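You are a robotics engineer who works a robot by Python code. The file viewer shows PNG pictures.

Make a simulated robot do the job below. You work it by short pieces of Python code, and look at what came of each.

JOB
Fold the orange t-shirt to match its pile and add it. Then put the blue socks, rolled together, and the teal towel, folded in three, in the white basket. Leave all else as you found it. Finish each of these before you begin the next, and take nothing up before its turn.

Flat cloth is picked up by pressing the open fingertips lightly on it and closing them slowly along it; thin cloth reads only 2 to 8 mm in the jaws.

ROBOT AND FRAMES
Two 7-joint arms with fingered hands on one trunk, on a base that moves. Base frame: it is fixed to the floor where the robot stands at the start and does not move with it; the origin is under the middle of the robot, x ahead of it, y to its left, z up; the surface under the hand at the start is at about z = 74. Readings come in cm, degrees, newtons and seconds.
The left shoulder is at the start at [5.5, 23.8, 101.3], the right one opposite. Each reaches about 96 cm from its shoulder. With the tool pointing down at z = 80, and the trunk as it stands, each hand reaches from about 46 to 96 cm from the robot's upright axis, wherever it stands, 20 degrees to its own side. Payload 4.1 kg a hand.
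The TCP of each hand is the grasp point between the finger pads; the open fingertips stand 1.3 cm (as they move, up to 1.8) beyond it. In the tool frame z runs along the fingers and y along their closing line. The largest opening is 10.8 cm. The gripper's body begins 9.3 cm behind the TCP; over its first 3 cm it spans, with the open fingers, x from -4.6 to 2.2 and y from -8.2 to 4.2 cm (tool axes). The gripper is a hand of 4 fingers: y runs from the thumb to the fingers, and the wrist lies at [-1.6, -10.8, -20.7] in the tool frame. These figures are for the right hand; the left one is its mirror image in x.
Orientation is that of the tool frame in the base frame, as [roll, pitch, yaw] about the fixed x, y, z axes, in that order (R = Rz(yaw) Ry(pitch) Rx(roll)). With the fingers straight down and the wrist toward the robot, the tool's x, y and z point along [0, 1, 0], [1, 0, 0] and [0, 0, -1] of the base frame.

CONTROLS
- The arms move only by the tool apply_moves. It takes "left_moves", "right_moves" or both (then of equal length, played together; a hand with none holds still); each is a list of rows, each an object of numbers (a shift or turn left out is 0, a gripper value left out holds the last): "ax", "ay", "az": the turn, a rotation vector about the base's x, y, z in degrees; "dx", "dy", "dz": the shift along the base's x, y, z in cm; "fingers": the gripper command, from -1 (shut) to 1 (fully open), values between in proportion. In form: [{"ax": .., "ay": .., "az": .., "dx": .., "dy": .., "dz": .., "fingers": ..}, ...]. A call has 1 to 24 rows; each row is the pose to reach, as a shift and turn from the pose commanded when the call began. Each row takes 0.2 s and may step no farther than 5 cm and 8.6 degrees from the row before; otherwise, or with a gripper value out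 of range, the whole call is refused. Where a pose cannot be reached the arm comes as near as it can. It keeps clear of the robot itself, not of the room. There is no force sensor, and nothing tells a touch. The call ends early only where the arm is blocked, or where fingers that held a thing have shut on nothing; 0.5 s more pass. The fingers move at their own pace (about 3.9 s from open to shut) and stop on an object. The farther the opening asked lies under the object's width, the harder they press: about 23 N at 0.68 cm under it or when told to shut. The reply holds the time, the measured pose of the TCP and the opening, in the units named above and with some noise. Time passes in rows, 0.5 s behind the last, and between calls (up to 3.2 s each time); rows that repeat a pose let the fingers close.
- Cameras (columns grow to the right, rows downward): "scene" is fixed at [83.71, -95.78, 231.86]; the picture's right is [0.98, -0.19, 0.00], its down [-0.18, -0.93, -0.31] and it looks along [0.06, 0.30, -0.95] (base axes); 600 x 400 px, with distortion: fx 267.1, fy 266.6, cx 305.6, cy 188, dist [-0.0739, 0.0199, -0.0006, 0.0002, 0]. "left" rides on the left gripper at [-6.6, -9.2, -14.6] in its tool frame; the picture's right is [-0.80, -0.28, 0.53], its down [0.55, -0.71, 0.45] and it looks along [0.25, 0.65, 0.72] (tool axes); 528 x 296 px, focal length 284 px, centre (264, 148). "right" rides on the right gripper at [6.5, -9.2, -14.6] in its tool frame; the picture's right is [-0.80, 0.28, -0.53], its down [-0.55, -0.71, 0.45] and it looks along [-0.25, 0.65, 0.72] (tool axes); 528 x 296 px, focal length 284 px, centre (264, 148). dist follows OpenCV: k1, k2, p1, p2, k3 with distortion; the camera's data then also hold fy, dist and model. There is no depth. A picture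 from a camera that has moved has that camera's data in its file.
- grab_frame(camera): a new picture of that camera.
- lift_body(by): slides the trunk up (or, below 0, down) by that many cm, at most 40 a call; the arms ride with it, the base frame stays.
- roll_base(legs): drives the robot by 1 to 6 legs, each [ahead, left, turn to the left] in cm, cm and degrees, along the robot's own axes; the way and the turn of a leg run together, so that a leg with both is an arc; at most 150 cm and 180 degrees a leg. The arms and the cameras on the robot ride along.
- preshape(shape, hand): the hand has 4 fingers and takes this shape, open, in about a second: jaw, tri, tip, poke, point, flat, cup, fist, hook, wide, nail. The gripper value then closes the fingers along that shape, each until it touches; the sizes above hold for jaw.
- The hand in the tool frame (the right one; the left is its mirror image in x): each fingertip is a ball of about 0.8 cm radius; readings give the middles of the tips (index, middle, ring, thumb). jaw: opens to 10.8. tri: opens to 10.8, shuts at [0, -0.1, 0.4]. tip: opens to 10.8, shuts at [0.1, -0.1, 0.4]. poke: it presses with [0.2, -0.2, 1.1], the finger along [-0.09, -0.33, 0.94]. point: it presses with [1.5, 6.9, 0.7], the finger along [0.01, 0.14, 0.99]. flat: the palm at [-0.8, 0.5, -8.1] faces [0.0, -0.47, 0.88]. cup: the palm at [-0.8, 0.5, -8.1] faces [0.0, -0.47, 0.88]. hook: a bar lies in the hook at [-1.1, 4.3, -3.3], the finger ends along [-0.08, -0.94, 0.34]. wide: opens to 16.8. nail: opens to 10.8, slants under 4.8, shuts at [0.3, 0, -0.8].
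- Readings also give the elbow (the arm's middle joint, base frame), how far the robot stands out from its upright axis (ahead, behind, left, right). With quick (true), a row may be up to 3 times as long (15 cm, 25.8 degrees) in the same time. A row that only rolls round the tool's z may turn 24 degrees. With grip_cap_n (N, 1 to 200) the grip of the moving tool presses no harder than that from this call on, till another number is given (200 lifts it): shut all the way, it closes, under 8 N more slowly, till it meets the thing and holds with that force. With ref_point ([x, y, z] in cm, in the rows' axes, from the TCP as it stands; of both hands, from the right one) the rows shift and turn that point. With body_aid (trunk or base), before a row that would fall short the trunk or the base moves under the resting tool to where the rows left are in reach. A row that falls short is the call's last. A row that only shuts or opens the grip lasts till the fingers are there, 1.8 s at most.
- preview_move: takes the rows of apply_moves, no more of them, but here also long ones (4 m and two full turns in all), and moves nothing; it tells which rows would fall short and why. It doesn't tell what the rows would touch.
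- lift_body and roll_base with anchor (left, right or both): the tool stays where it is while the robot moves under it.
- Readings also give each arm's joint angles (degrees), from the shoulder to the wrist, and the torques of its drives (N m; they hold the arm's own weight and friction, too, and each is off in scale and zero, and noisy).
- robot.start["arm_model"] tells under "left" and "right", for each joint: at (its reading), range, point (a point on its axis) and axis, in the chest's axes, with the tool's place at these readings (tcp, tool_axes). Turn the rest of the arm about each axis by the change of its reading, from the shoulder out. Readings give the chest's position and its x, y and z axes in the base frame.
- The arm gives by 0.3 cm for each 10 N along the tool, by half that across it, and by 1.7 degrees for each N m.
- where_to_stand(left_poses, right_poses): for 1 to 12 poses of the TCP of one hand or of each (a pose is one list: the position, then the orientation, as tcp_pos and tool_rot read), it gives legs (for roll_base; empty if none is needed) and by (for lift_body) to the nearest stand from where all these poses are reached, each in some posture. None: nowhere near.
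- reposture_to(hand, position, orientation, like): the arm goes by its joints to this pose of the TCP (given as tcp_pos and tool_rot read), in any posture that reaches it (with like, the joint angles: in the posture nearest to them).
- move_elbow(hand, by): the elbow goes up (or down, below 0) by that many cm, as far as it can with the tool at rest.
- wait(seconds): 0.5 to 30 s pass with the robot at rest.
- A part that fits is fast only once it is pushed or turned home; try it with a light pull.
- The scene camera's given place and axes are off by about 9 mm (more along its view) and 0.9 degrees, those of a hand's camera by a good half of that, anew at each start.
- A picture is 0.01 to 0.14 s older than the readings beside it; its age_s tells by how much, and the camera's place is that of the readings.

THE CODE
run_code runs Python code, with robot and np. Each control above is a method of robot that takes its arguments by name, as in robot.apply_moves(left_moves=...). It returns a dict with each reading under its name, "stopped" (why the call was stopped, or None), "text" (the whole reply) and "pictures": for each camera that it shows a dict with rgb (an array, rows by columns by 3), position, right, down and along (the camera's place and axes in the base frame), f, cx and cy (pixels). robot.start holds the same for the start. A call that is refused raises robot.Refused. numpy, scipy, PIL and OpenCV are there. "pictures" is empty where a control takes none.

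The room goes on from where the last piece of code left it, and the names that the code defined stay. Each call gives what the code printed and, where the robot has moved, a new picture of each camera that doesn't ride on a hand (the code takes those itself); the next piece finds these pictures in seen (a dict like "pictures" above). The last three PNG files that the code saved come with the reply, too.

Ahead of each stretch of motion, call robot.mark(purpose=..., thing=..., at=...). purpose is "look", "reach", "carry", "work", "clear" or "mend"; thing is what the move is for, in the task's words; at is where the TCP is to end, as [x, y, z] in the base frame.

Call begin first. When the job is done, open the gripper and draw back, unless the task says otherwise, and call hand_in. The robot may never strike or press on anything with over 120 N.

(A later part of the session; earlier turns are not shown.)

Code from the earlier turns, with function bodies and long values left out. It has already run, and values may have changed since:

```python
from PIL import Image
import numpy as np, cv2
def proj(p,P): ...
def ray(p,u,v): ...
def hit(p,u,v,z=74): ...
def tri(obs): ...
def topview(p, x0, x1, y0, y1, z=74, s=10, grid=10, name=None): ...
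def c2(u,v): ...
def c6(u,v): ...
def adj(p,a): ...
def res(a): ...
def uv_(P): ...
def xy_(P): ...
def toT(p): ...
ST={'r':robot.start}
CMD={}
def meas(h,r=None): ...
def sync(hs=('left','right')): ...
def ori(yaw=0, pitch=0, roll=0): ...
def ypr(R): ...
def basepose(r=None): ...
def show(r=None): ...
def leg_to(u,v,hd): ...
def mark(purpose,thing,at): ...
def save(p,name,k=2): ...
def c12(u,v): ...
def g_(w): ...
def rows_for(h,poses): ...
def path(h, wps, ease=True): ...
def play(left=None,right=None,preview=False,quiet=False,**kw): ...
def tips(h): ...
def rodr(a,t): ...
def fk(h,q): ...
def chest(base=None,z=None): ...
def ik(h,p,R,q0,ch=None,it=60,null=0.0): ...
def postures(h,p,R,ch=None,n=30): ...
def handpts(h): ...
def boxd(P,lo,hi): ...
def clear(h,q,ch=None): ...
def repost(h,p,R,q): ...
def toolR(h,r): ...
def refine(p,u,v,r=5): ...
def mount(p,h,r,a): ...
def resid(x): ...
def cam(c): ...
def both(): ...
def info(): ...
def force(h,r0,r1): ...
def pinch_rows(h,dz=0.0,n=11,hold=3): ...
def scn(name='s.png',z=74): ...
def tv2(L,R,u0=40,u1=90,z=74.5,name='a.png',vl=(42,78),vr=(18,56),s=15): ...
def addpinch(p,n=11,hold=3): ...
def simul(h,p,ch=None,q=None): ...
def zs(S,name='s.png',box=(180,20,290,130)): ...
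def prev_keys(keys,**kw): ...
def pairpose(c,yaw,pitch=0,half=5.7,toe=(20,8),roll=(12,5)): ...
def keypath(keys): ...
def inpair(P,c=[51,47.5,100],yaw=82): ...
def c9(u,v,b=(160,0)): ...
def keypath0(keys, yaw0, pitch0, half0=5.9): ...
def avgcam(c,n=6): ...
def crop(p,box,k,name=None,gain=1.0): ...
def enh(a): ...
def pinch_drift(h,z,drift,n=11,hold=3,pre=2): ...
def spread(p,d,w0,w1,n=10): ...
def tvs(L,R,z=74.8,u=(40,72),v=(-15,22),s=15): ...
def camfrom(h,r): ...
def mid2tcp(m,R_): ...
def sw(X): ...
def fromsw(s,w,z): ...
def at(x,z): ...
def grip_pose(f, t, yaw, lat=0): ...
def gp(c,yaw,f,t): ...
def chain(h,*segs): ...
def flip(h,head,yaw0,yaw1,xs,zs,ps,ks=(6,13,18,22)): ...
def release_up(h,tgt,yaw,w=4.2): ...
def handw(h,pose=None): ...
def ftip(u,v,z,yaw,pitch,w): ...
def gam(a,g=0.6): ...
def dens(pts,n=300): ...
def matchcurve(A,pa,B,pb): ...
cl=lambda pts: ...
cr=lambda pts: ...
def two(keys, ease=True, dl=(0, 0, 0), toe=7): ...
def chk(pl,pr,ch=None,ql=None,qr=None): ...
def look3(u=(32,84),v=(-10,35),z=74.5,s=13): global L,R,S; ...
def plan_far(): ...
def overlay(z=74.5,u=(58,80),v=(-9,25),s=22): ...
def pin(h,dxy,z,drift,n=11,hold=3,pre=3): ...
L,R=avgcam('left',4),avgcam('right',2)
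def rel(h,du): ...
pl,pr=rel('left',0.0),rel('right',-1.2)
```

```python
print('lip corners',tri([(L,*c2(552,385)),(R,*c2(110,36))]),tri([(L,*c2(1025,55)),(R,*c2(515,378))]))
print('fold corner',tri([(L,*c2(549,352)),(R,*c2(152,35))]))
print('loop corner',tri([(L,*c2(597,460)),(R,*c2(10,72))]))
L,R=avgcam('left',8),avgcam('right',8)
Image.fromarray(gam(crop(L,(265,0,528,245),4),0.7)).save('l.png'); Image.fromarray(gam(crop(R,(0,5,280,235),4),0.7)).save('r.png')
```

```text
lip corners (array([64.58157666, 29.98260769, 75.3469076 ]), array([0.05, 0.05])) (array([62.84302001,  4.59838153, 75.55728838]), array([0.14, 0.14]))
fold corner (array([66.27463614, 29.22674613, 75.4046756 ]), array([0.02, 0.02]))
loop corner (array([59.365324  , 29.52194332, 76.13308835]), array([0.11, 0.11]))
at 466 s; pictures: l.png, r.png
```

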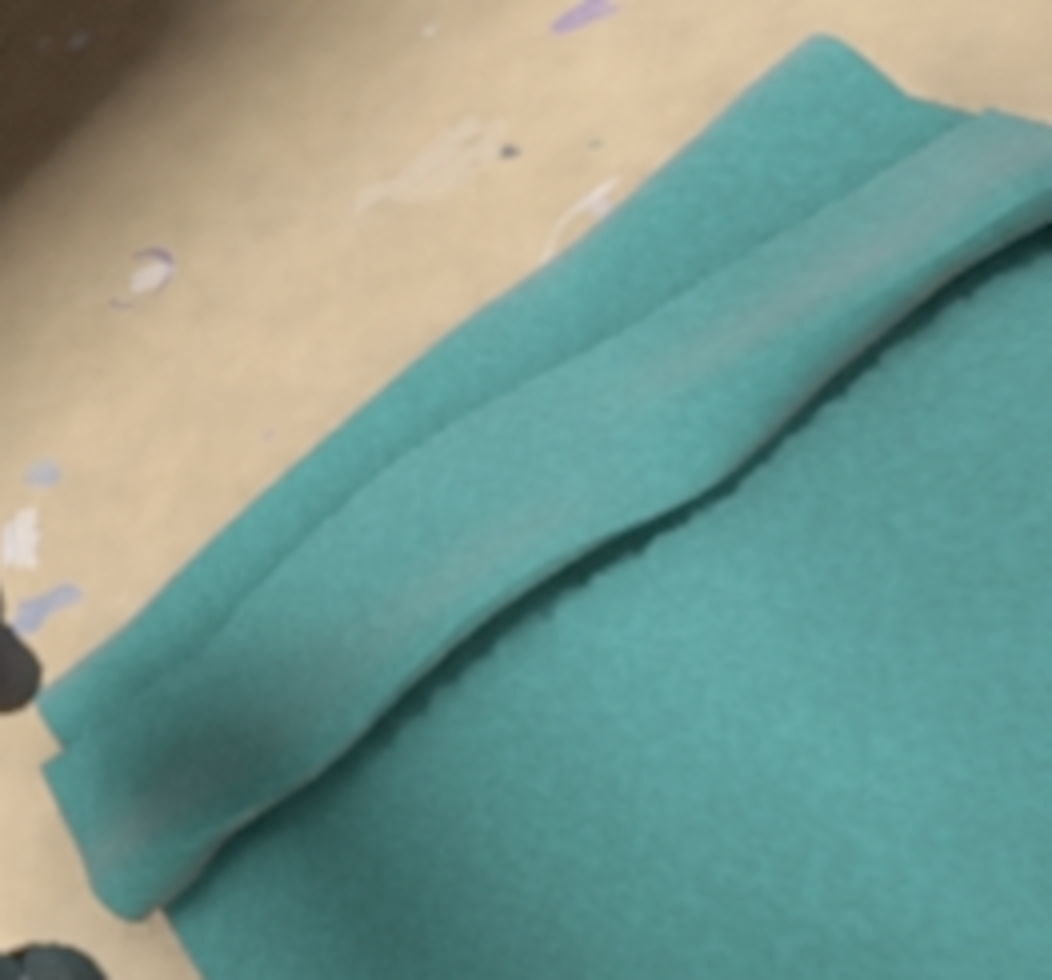

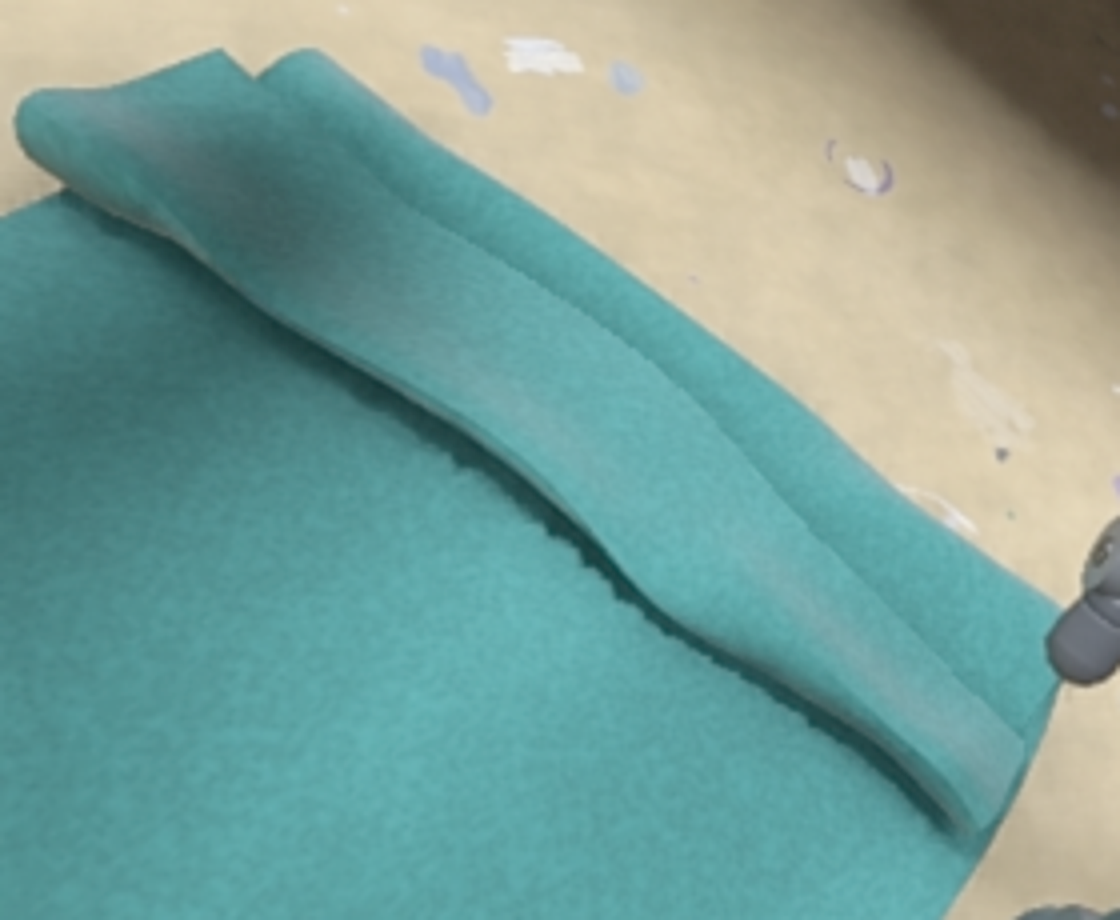

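```python
def ftpose(f,dist,zt,yaw):
    # f: middle of the finger tips (u,v,z); thumb 'dist' behind it at height zt
    pt=np.degrees(np.arctan2(f[2]-zt+0.1,dist)); w=np.hypot(dist,f[2]-zt)-1.6; R_=ori(yaw,pt)
    return np.array(f,float)-R_.apply([0,w/2+0.8,0.4]),R_,w
def stroke(h,f,d0,d1,yaw,n=22):
    up=np.array([0,0,2.2]); a0=ftpose(np.array(f)+up,d0,75.98+2.2,yaw); a1=ftpose(f,d0,75.98,yaw)
    p=path(h,[(10,*a0),(15,*a1)]); p+=[p[-1]]
    for i in range(1,n+1):
        t=i/n; P,R_,w=ftpose(f,d0+(d1-d0)*t,75.98-0.15*t,yaw); p.append((P,R_,g_(w)))
    return p
pl=stroke('left',(65.6,26.2,75.5),2.6,11.4,-4); pr=stroke('right',(65.4,7.3,75.5),3.3,10.6,4)
chk(pl,pr); print(pl[15][0],ypr(pl[15][1]),pr[15][0],ypr(pr[15][1]))
mark('work','teal towel',pr[15][0]); play(left=pl[:16],right=pr[:16]); info(); L,R=both(); overlay(z=75.4,u=(52,72),v=(0,34))
```

```text
left margin 30 err 0.0 shelf 12.7 q [ 18.  22. -45.  97.   1. -69.  50.]
right margin 28 err 0.0 shelf 13.7 q [ 35.  30. -71.  97.   7. -69.  77.]
gap 3.3
[64.35282122 26.28721124 76.0869747 ] [-4.  -8.3  0. ] [63.7932643   7.1876461  76.08811309] [ 4.  -6.6 -0. ]
t 469.4 stopped None base [ 1.1 14.2  0.6] chest z 128.56
left [64.31 26.25 76.21] [-4.2 -8.4 -0.1] w 1.03 elb [28. 48. 97.] q [26.9, 19.7, -43.9, 88.4, 12.4, -72.5, 46.0]
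right [63.76  7.16 76.17] [ 4.1 -6.4 -0. ] w 1.67 elb [ 35. -22. 103.] q [40.1, 28.5, -69.6, 90.3, 18.0, -67.3, 72.2]
left tips [[-0.85, 1.2, 0.36], [1.03, 1.31, 0.44], [2.79, 1.46, 0.03], [0.03, -1.42, 0.34]] tipz [75.68 75.58 75.96 76.08] err [-0.04 -0.03  0.12] tq [20.85, 3.37, 6.82, 7.96, -1.32, 0.44, 0.08]
right tips [[0.83, 1.48, 0.41], [-1.08, 1.5, 0.36], [-2.85, 1.67, -0.02], [0.01, -1.64, 0.3]] tipz [75.6  75.65 76.   76.05] err [-0.03 -0.02  0.08] tq [18.15, 4.06, 8.57, 3.98, -0.83, 0.02, -0.33]
at 469 s; pictures: scene, left.png, right.png, a.png
```

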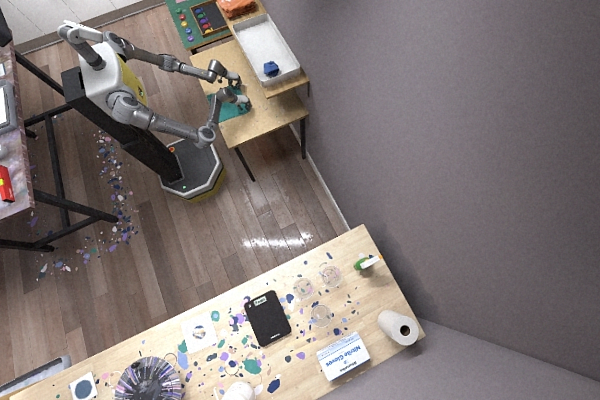

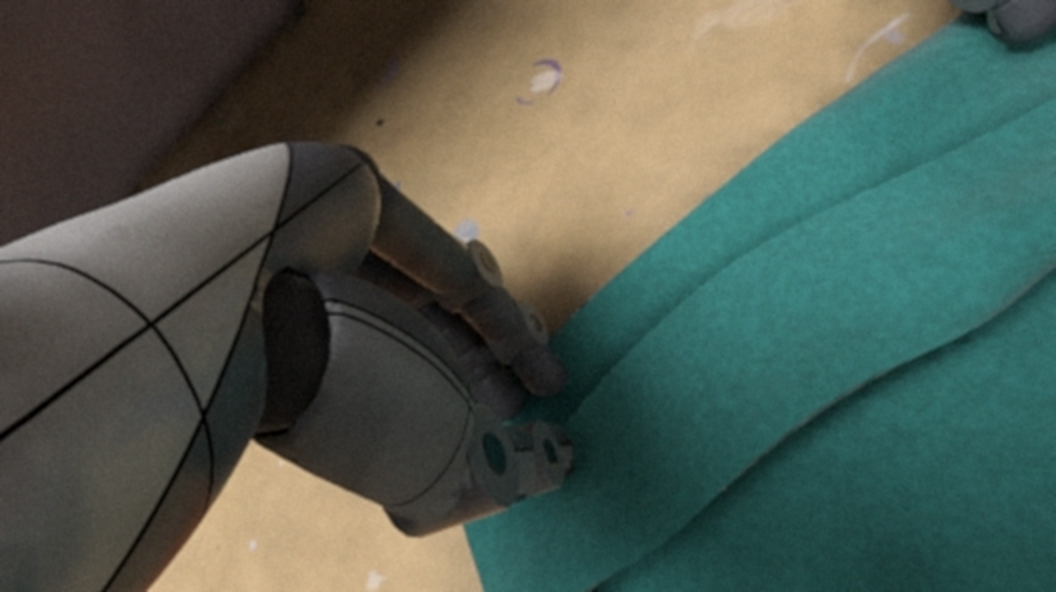

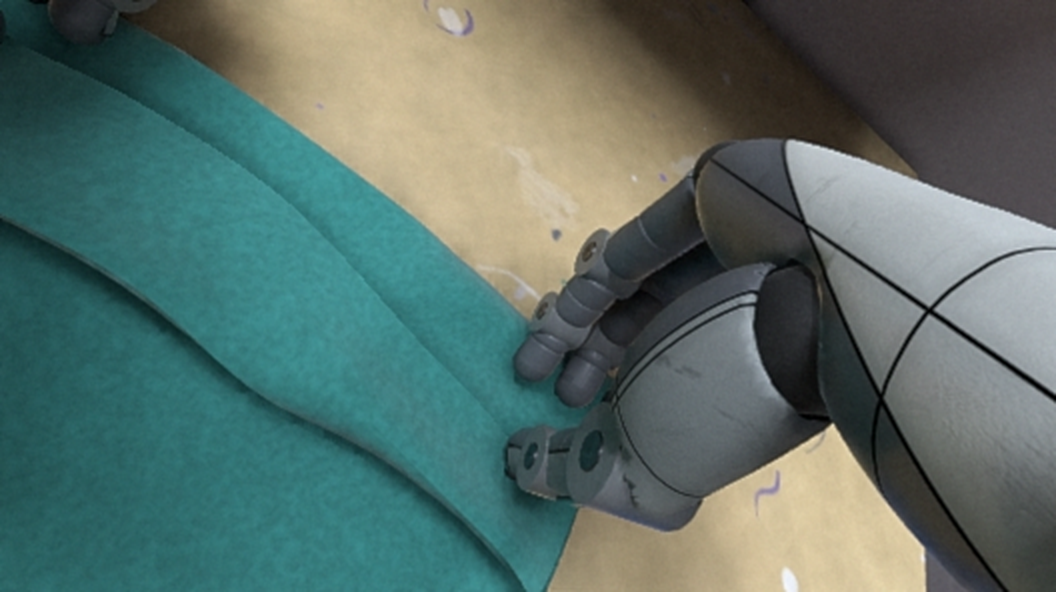

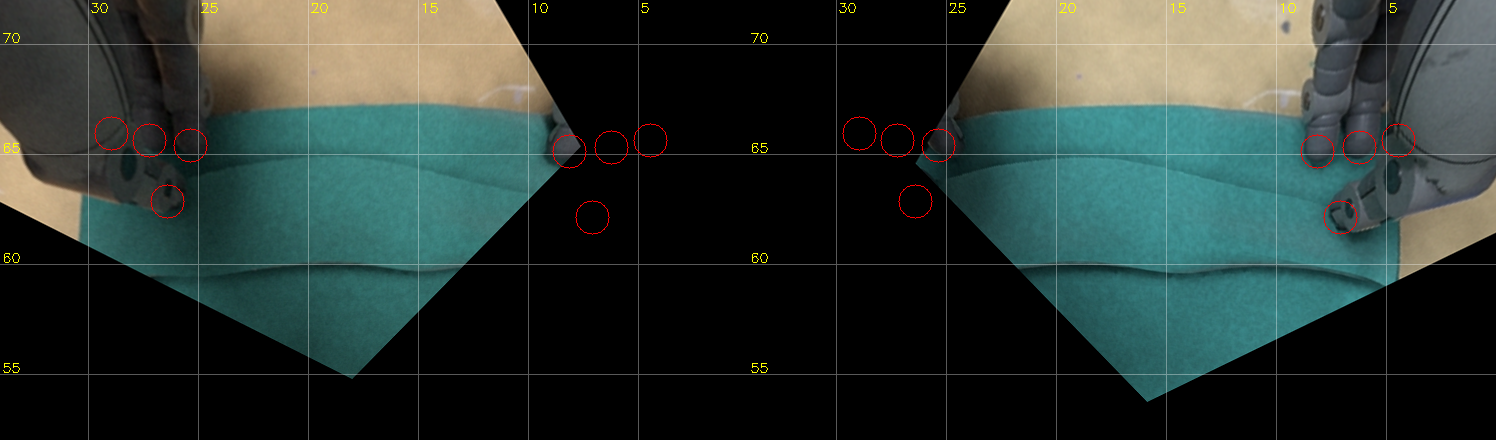

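```python
play(left=pl[16:],right=pr[16:]); info(); L,R=both(); overlay(z=75.1,u=(50,72),v=(0,34))
```

```text
t 474.3 stopped None base [ 1.1 14.2  0.6] chest z 128.56
left [59.97 26.54 76.08] [-4.  -1.1 -0.3] w 10.2 elb [23. 49. 95.] q [17.8, 21.4, -45.1, 97.9, 0.9, -69.2, 49.9]
right [60.11  6.85 76.04] [ 4.  -1.3  0.2] w 9.2 elb [ 32. -24. 101.] q [34.1, 30.4, -70.2, 97.5, 6.9, -68.7, 76.7]
left tips [[-0.87, 5.76, 0.54], [0.89, 5.95, 0.53], [2.72, 5.75, 0.11], [0.71, -5.74, 0.19]] tipz [75.43 75.43 75.85 76.  ] err [ 0.04 -0.06  0.07] tq [16.68, 2.45, 5.81, 8.61, -1.25, 0.33, 0.06]
right tips [[0.98, 5.51, 0.34], [-0.97, 5.6, 0.39], [-2.75, 5.28, 0.02], [-0.6, -5.34, 0.34]] tipz [75.58 75.52 75.89 75.82] err [-0.01 -0.08  0.03] tq [16.57, 4.0, 8.69, 4.89, -0.85, -0.06, -0.32]
at 474 s; pictures: scene, left.png, right.png, a.png
```

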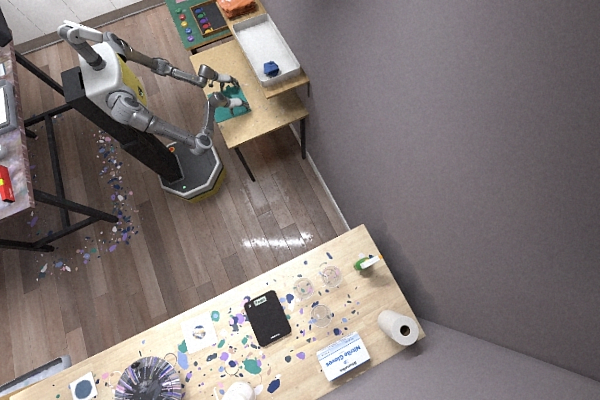

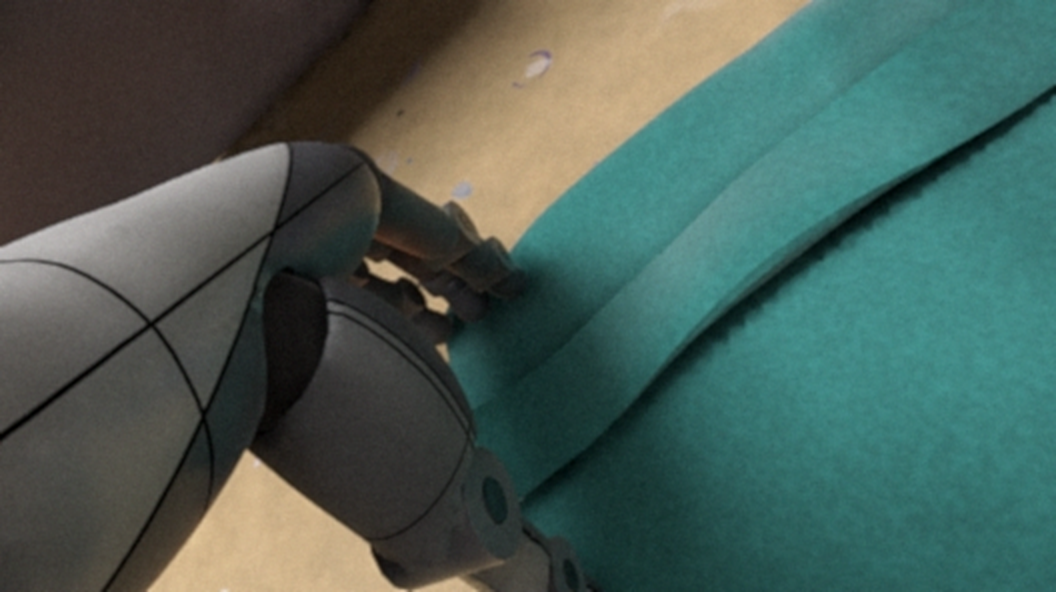

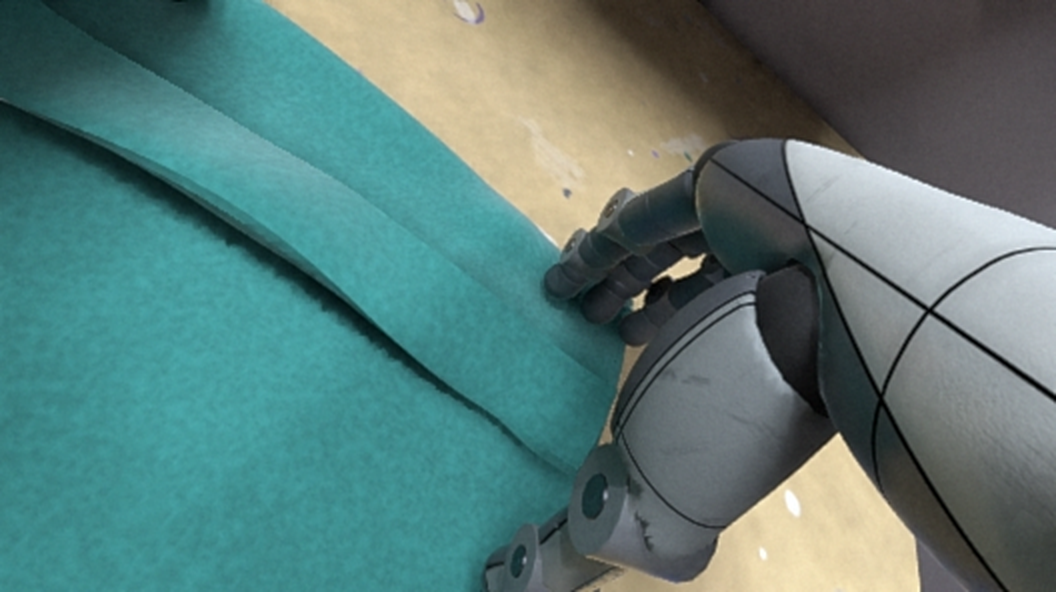

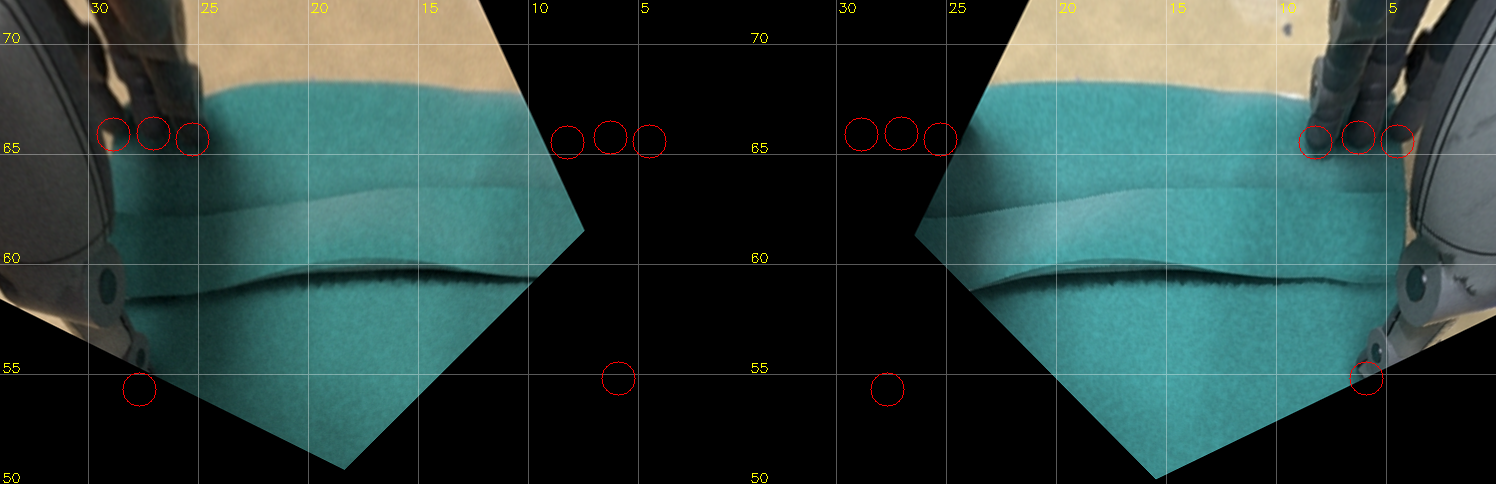

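```python
def stroke2(h,f,d0,d1,yaw,zt=75.62,n=22):
    P,R_,g=CMD[h]; up=np.array([0,0,2.0]); a0=ftpose(np.array(f)+up,d0,zt+2.0,yaw); a1=ftpose(f,d0,zt,yaw)
    w0=ST['r'][h+'_gripper_width']
    p=path(h,[(4,P+[0,0,2.3],None,w0-0.3),(21,*a0),(25,*a1)],ease=False); p+=[p[-1]]; k=len(p)
    for i in range(1,n+1):
        t=i/n; P,R_,w=ftpose(f,d0+(d1-d0)*t,zt-0.2*t,yaw); p.append((P,R_,g_(w)))
    return p,k
pl,k=stroke2('left',(65.2,25.9,75.25),2.8,10.7,-4); pr,k=stroke2('right',(65.9,7.4,75.25),2.6,11.2,4)
chk(pl,pr)
mark('mend','teal towel',pr[k-1][0]); play(left=pl[:k+10],right=pr[:k+10]); info(); L,R=both(); overlay(z=75.3,u=(50,72),v=(0,34))
```

```text
left margin 42 err 0.0 shelf 14.3 q [ 18.  21. -45.  97.  -0. -68.  50.]
right margin 43 err 0.0 shelf 13.5 q [ 34.  30. -70.  96.   6. -68.  77.]
gap 2.9
t 483.0 stopped None base [ 1.1 14.2  0.6] chest z 128.48
left [62.15 26.09 75.91] [-4.2 -1.6  0.1] w 4.77 elb [25. 48. 95.] q [20.7, 20.2, -44.8, 93.8, 2.6, -68.6, 49.0]
right [62.74  7.15 75.9 ] [ 3.9 -1.5  0.2] w 5.02 elb [ 33. -23. 102.] q [36.6, 29.0, -69.8, 92.8, 9.5, -66.4, 75.5]
left tips [[-0.85, 3.3, 0.36], [0.94, 3.23, 0.36], [2.8, 3.19, 0.19], [0.3, -3.06, 0.26]] tipz [75.46 75.46 75.64 75.74] err [ 0.13 -0.03  0.17] tq [15.11, 3.41, 4.73, 7.46, -0.77, 0.09, 0.06]
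right tips [[0.88, 3.3, 0.42], [-1.0, 3.4, 0.28], [-2.71, 2.97, -0.03], [-0.22, -2.81, 0.23]] tipz [75.4  75.53 75.84 75.74] err [ 0.08 -0.02  0.16] tq [16.7, 3.58, 8.08, 4.47, -0.43, -0.08, -0.37]
at 484 s; pictures: scene, left.png, right.png, a.png
```

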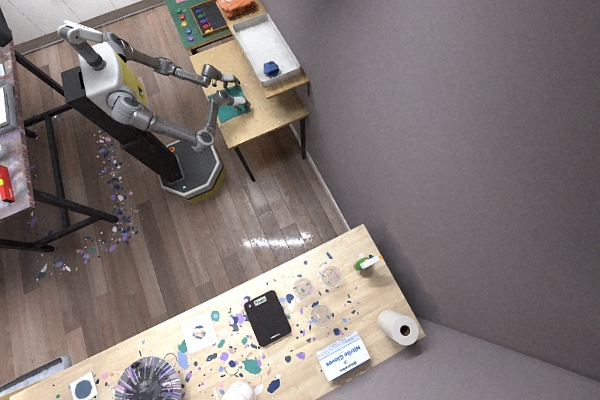

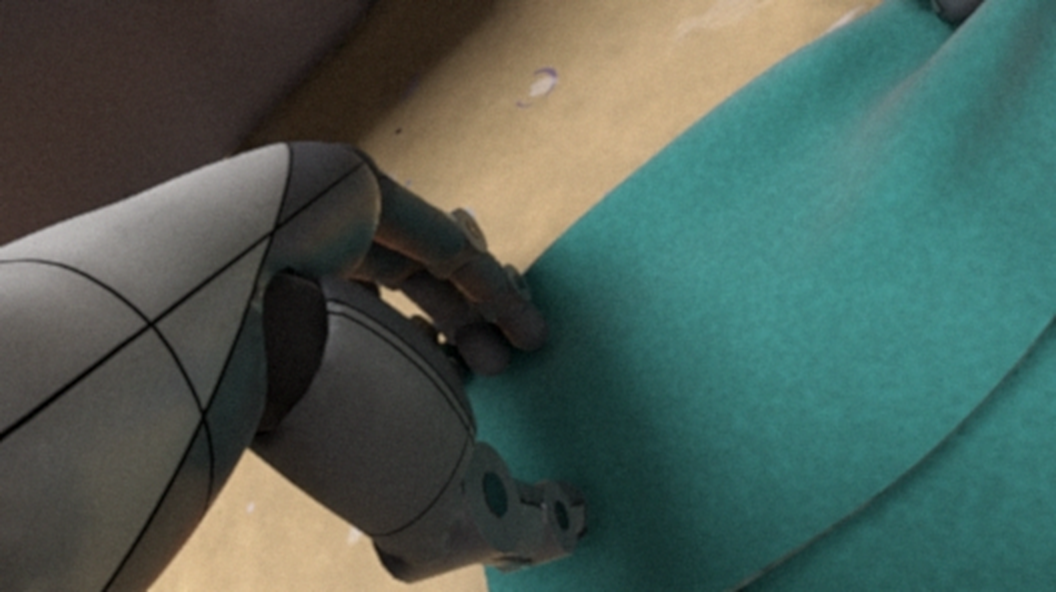

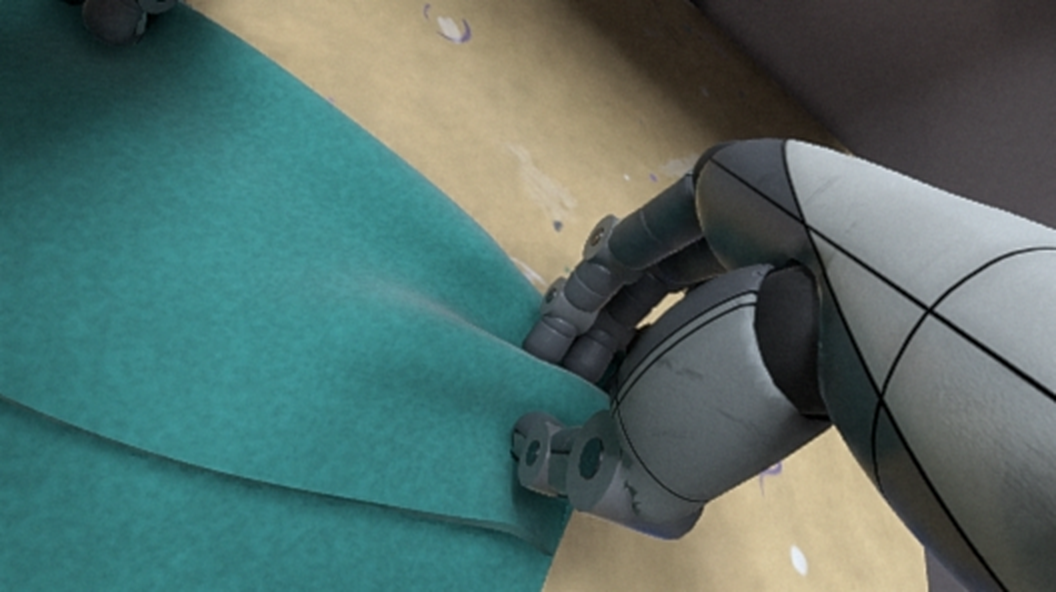

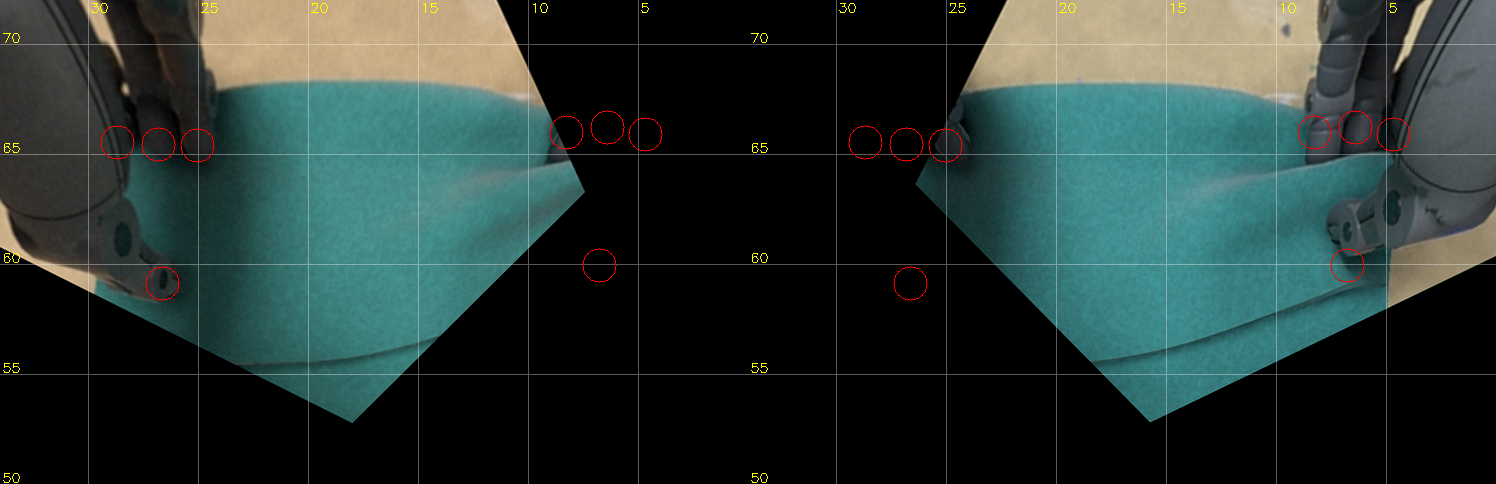

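```python
play(right=pr[k+10:k+19]); info(); L,R=both(); overlay(z=75.1,u=(50,72),v=(0,34))
```

```text
t 486.4 stopped None base [ 1.1 14.2  0.6] chest z 128.48
left [62.03 26.11 75.91] [-4.1 -1.5  0.1] w 4.69 elb [24. 48. 95.] q [20.6, 20.2, -44.8, 93.9, 2.5, -68.6, 49.1]
right [60.89  7.06 75.78] [ 4.  -0.5  0. ] w 8.89 elb [ 32. -24. 101.] q [34.3, 29.7, -70.1, 95.7, 6.2, -67.7, 76.7]
left tips [[-0.88, 3.12, 0.38], [1.04, 3.16, 0.33], [2.8, 3.19, 0.19], [0.29, -3.2, 0.34]] tipz [75.45 75.5  75.64 75.65] err [ 0.01 -0.01  0.17] tq [16.78, 2.7, 5.7, 7.4, -1.06, 0.29, 0.08]
right tips [[0.92, 5.57, 0.26], [-1.0, 5.61, 0.31], [-2.75, 4.95, 0.02], [-0.6, -5.53, 0.09]] tipz [75.47 75.42 75.72 75.74] err [-0.01  0.01  0.08] tq [15.92, 4.94, 8.28, 4.65, -0.83, -0.08, -0.27]
at 487 s; pictures: scene, left.png, right.png, a.png
```

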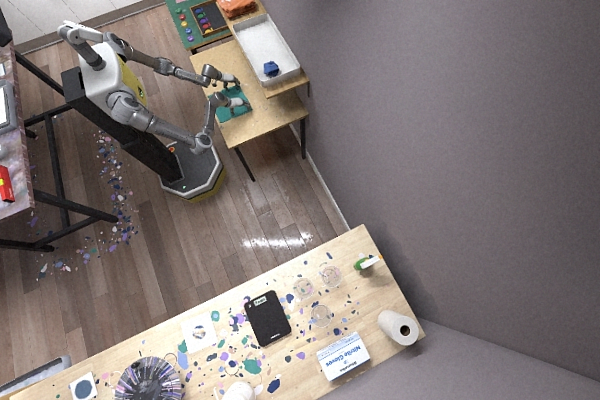

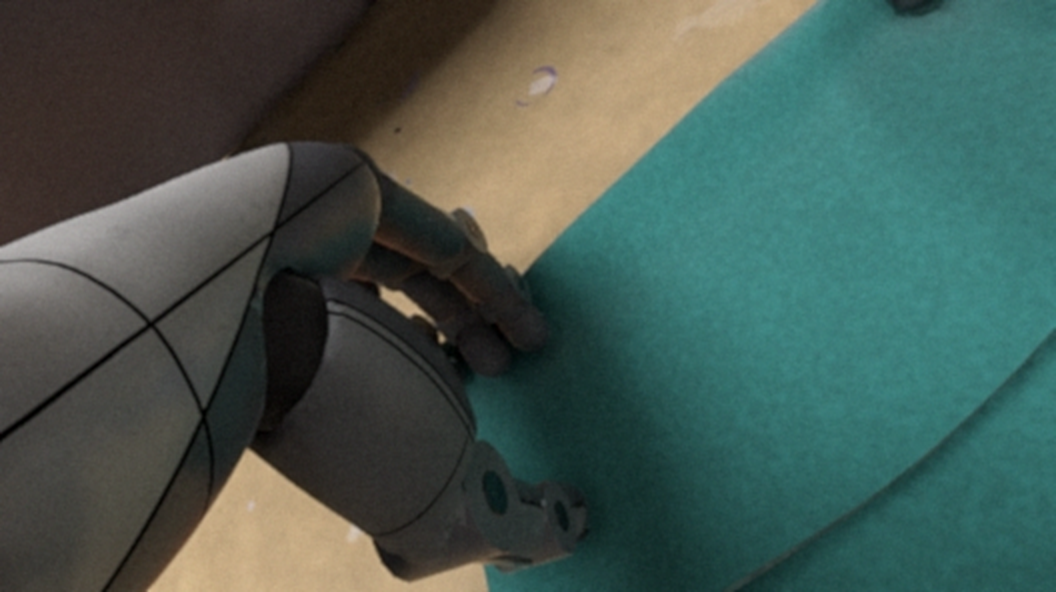

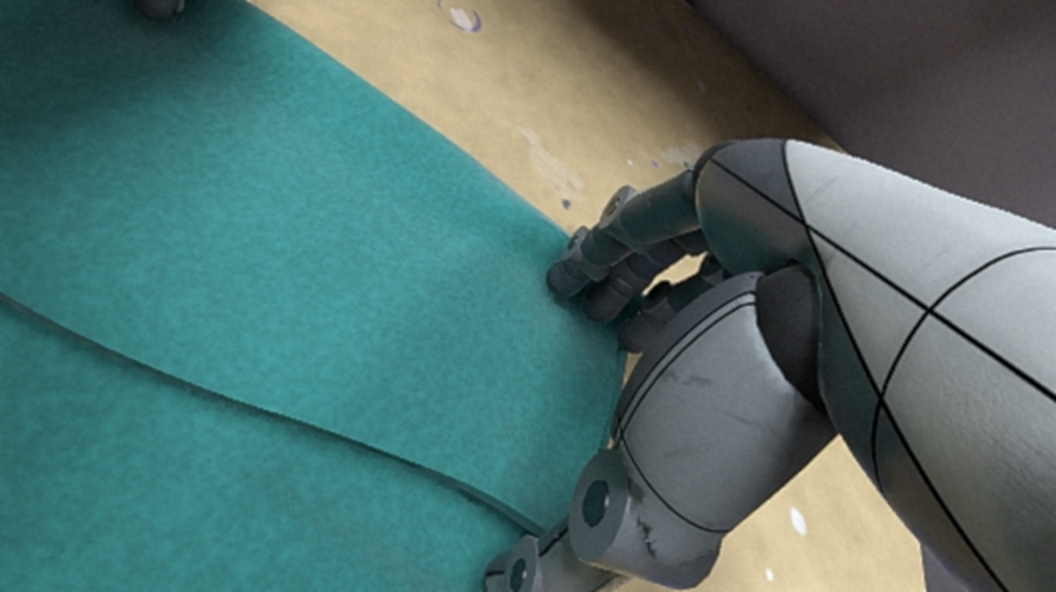

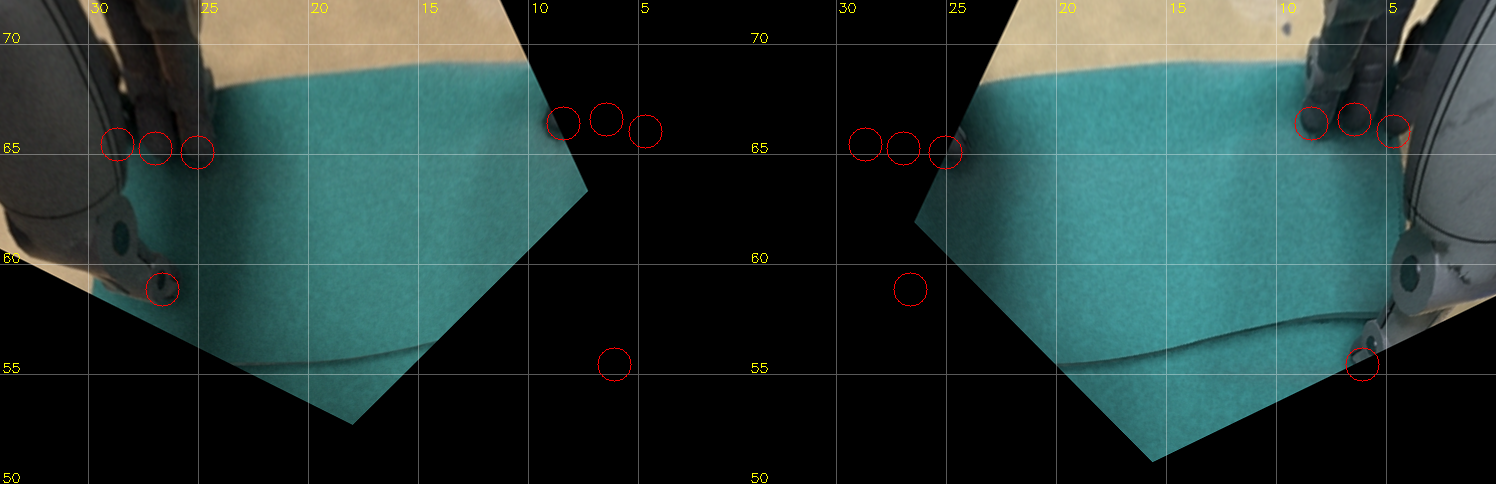

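```python
pre={h:gp((42.6,v),yw,(4.0,80.6),(-1.6,78.4)) for h,v,yw in (('left',27.3,-5),('right',7.2,5))}
print({h:(x[0].round(1),ypr(x[1]),round(x[2],1)) for h,x in pre.items()})
pl=path('left',[(4,CMD['left'][0]+[-0.3,0.2,3],None,None),(11,(52,27.6,83),ori(-5,10),4.5),(18,*pre['left'])])
pr=path('right',[(4,CMD['right'][0]+[-0.3,0,3],None,8.3),(11,(51,6.8,83),ori(5,10),5.5),(18,*pre['right'])])
ql,qr=chk(pl,pr)
sv={h:list(CMD[h]) for h in CMD}; CMD['left']=list(pl[-1]); CMD['right']=list(pr[-1])
p2=two([(8,44,17.2,74.3,21,10.1),(16,41.7,17.2,74.7,40,10.1),(26,47,17.2,83,10,10.1),(40,60,17.2,77.3,-40,10.1)],toe=5); chk(*p2,None,ql,qr)
for h in sv: CMD[h]=sv[h]
```

```text
{'left': (array([43.7, 27.2, 79.8]), array([-5. , 21.4,  0. ]), np.float64(4.4)), 'right': (array([43.7,  7.3, 79.8]), array([ 5. , 21.4, -0. ]), np.float64(4.4))}
left margin 23 err 0.0 shelf 16.3 q [-12.  27. -50. 117. -42. -53.  64.]
right margin 24 err 0.0 shelf 17.3 q [ 16.  35. -83. 116. -40. -79.  92.]
gap 3.6
left margin 15 err 0.0 shelf 5.6 q [ 36.  12. -32.  73.  31. -99.  32.]
right margin 21 err 0.0 shelf 5.6 q [ 47.  20. -59.  75.  53. -87.  51.]
gap 2.9
at 487 s; pictures: none, as the robot has not moved
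```

```python
mark('reach','teal towel',pre['right'][0]); play(left=pl,right=pr)
look3(u=(36,74),v=(-1,35),z=74.3,s=17)
```

```text
t 490.6 stopped None base [ 1.1 14.2  0.6] chest z 128.59
left [43.63 27.17 79.8 ] [-4.8 21.3 -0.1] w 4.43 elb [ 2. 53. 94.] q [-11.4, 27.3, -51.0, 117.5, -42.4, -53.8, 64.9]
right [43.65  7.25 79.78] [ 4.7 21.3  0.1] w 4.46 elb [ 20. -29.  97.] q [15.9, 35.2, -83.1, 115.9, -39.8, -78.9, 92.4]
at 491 s; pictures: scene, left.png, right.png, a.png
```

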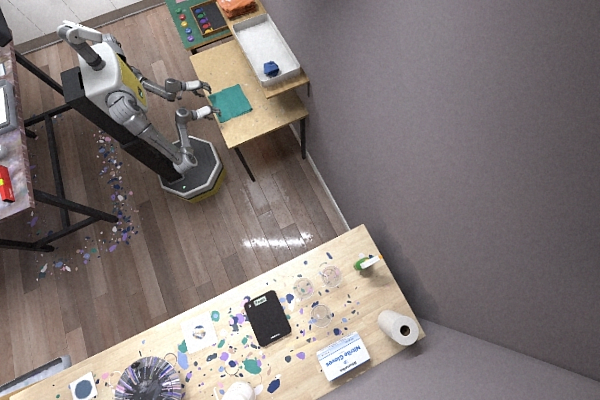

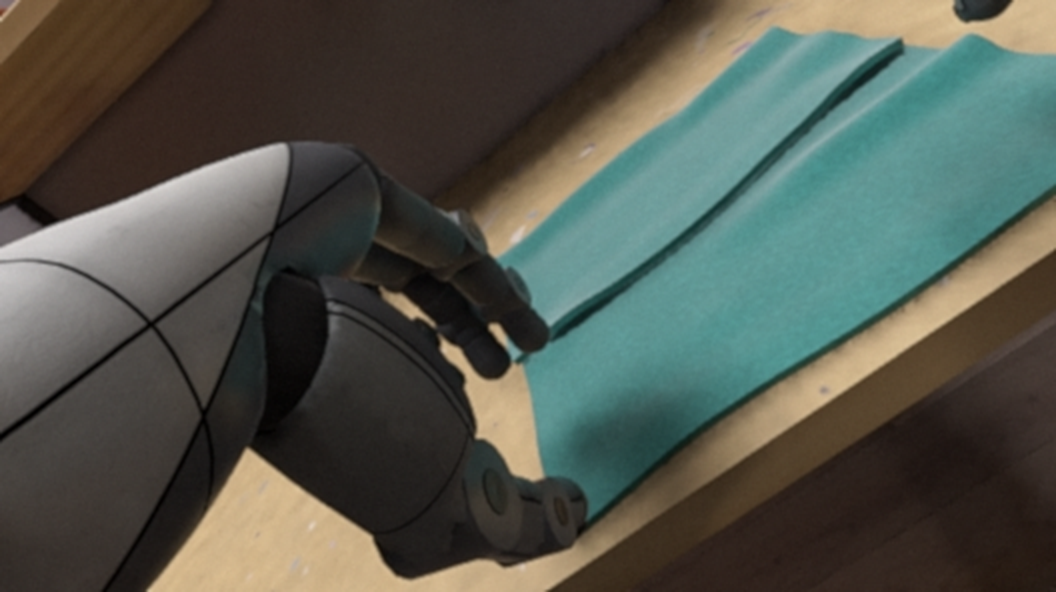

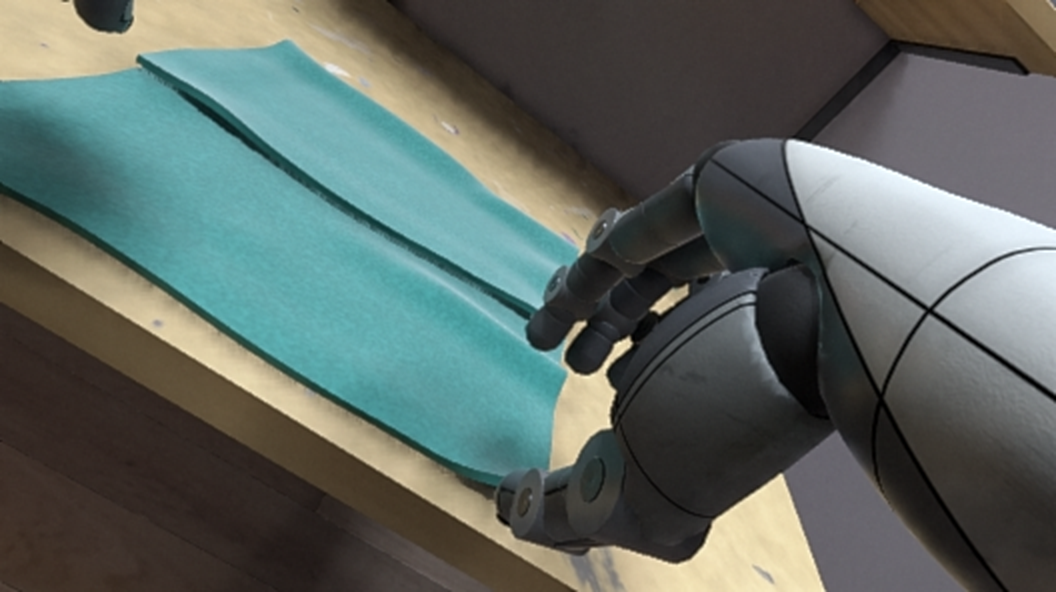

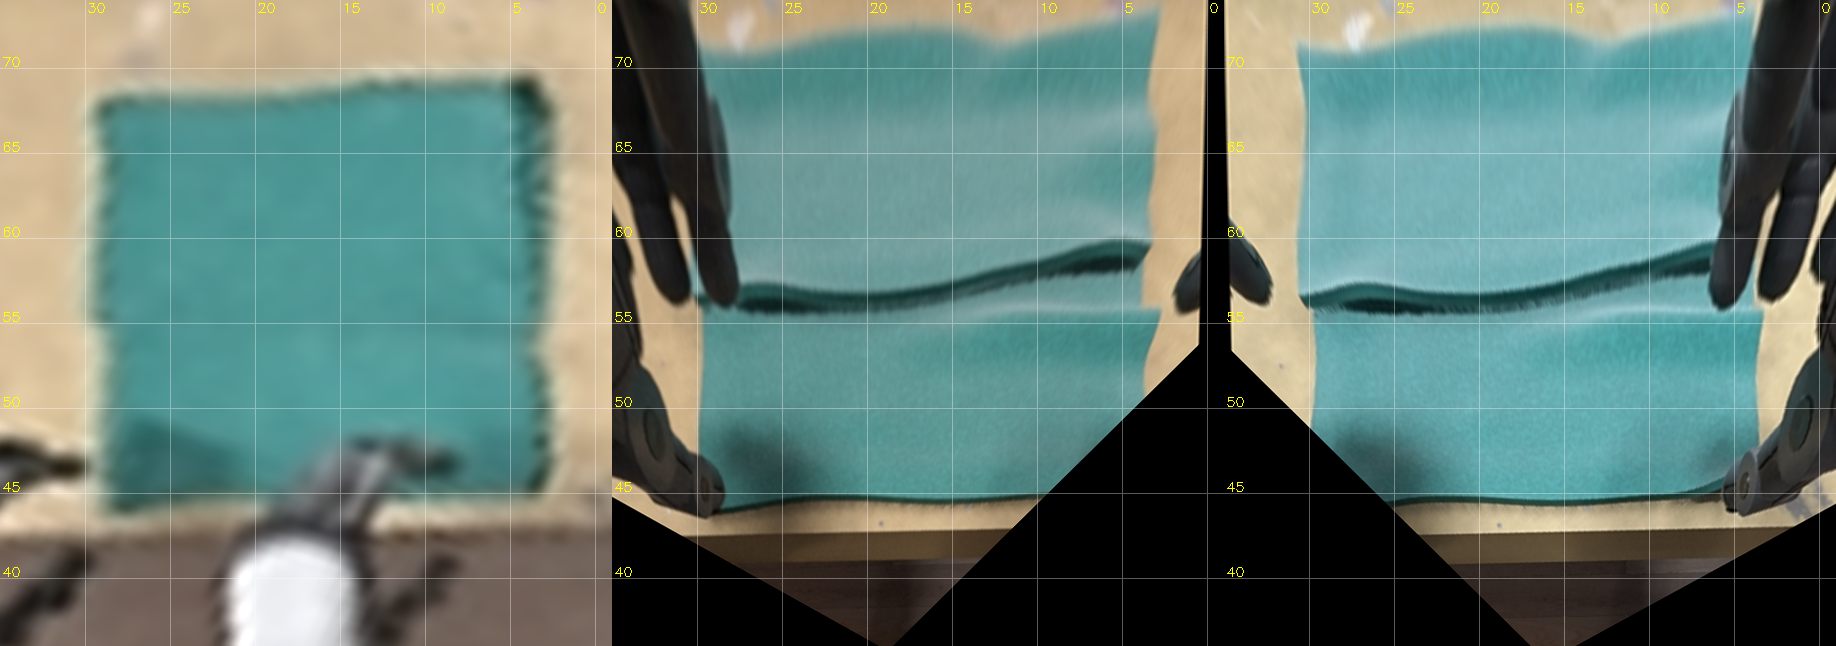

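```python
def edgegrip(h,E,v,yw,fin,zf=75.02,n=12):
    c=(E,v); s0=gp(c,yw,(fin,zf),(-1.25,73.1)); p=path(h,[(8,*s0)])
    for i in range(1,n+1):
        t=i/n; P,R_,w=gp(c,yw,(fin+(0.5-fin)*t,zf),(-1.25-0.15*t,73.1+0.2*t)); p.append((P,R_,g_(w)))
    sv=list(CMD[h]); CMD[h]=list(p[-1]); s2=gp(c,yw,(-0.5,75.45),(-1.68,74.37))
    p+=path(h,[(4,s2[0],s2[1],0.0),(8,None,None,0.0)],ease=False); CMD[h]=sv
    return p
pl=edgegrip('left',42.85,27.3,-5,4.5); pr=edgegrip('right',43.35,7.0,5,4.9); chk(pl,pr)
for p_ in (pl,pr): print(p_[7][0].round(2),ypr(p_[7][1]),p_[-1][0].round(2),ypr(p_[-1][1]))
mark('reach','teal towel',pr[-1][0]); play(left=pl,right=pr,grip_cap_n=25); info()
look3(u=(36,74),v=(-1,35),z=75,s=17)
```

```text
left margin 27 err 0.0 shelf 33.0 q [-18.  27. -45.  95. -99. -39. 119.]
right margin 29 err 0.0 shelf 32.9 q [ 11.  32. -88.  94. -71. -76. 116.]
gap 5.4
[44.37 27.17 74.34] [-5.  18.5  0. ] [41.56 27.41 75.13] [-5.  42.5  0. ]
[45.08  7.15 74.35] [ 5.  17.3  0. ] [42.06  6.89 75.13] [ 5.  42.5  0. ]
t 497.3 stopped None base [ 1.1 14.2  0.6] chest z 128.53
left [41.57 27.38 75.17] [-5.  42.3  0.1] w 0.99 elb [-2. 53. 95.] q [-17.2, 27.4, -46.5, 96.0, -97.9, -39.7, 117.2]
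right [42.01  6.83 75.1 ] [ 4.9 42.2  0.1] w 0.63 elb [ 16. -27.  95.] q [10.6, 32.6, -86.9, 94.5, -71.7, -75.9, 115.8]
left tips [[-0.84, 1.11, 0.37], [0.89, 0.99, 0.26], [2.83, 0.64, 0.04], [-0.16, -0.72, 0.04]] tipz [75.64 75.65 75.58 74.66] err [ 0.01 -0.03  0.04] tq [-0.2, 4.21, 2.39, 9.41, -0.35, -0.43, 0.08]
right tips [[0.92, 1.17, 0.36], [-1.02, 1.11, 0.4], [-2.76, 0.71, 0.05], [0.18, -0.57, 0.09]] tipz [75.62 75.55 75.54 74.65] err [-0.05 -0.06 -0.03] tq [7.09, 3.98, 4.66, 6.75, -0.69, -0.78, -0.32]
at 497 s; pictures: scene, left.png, right.png, a.png
```

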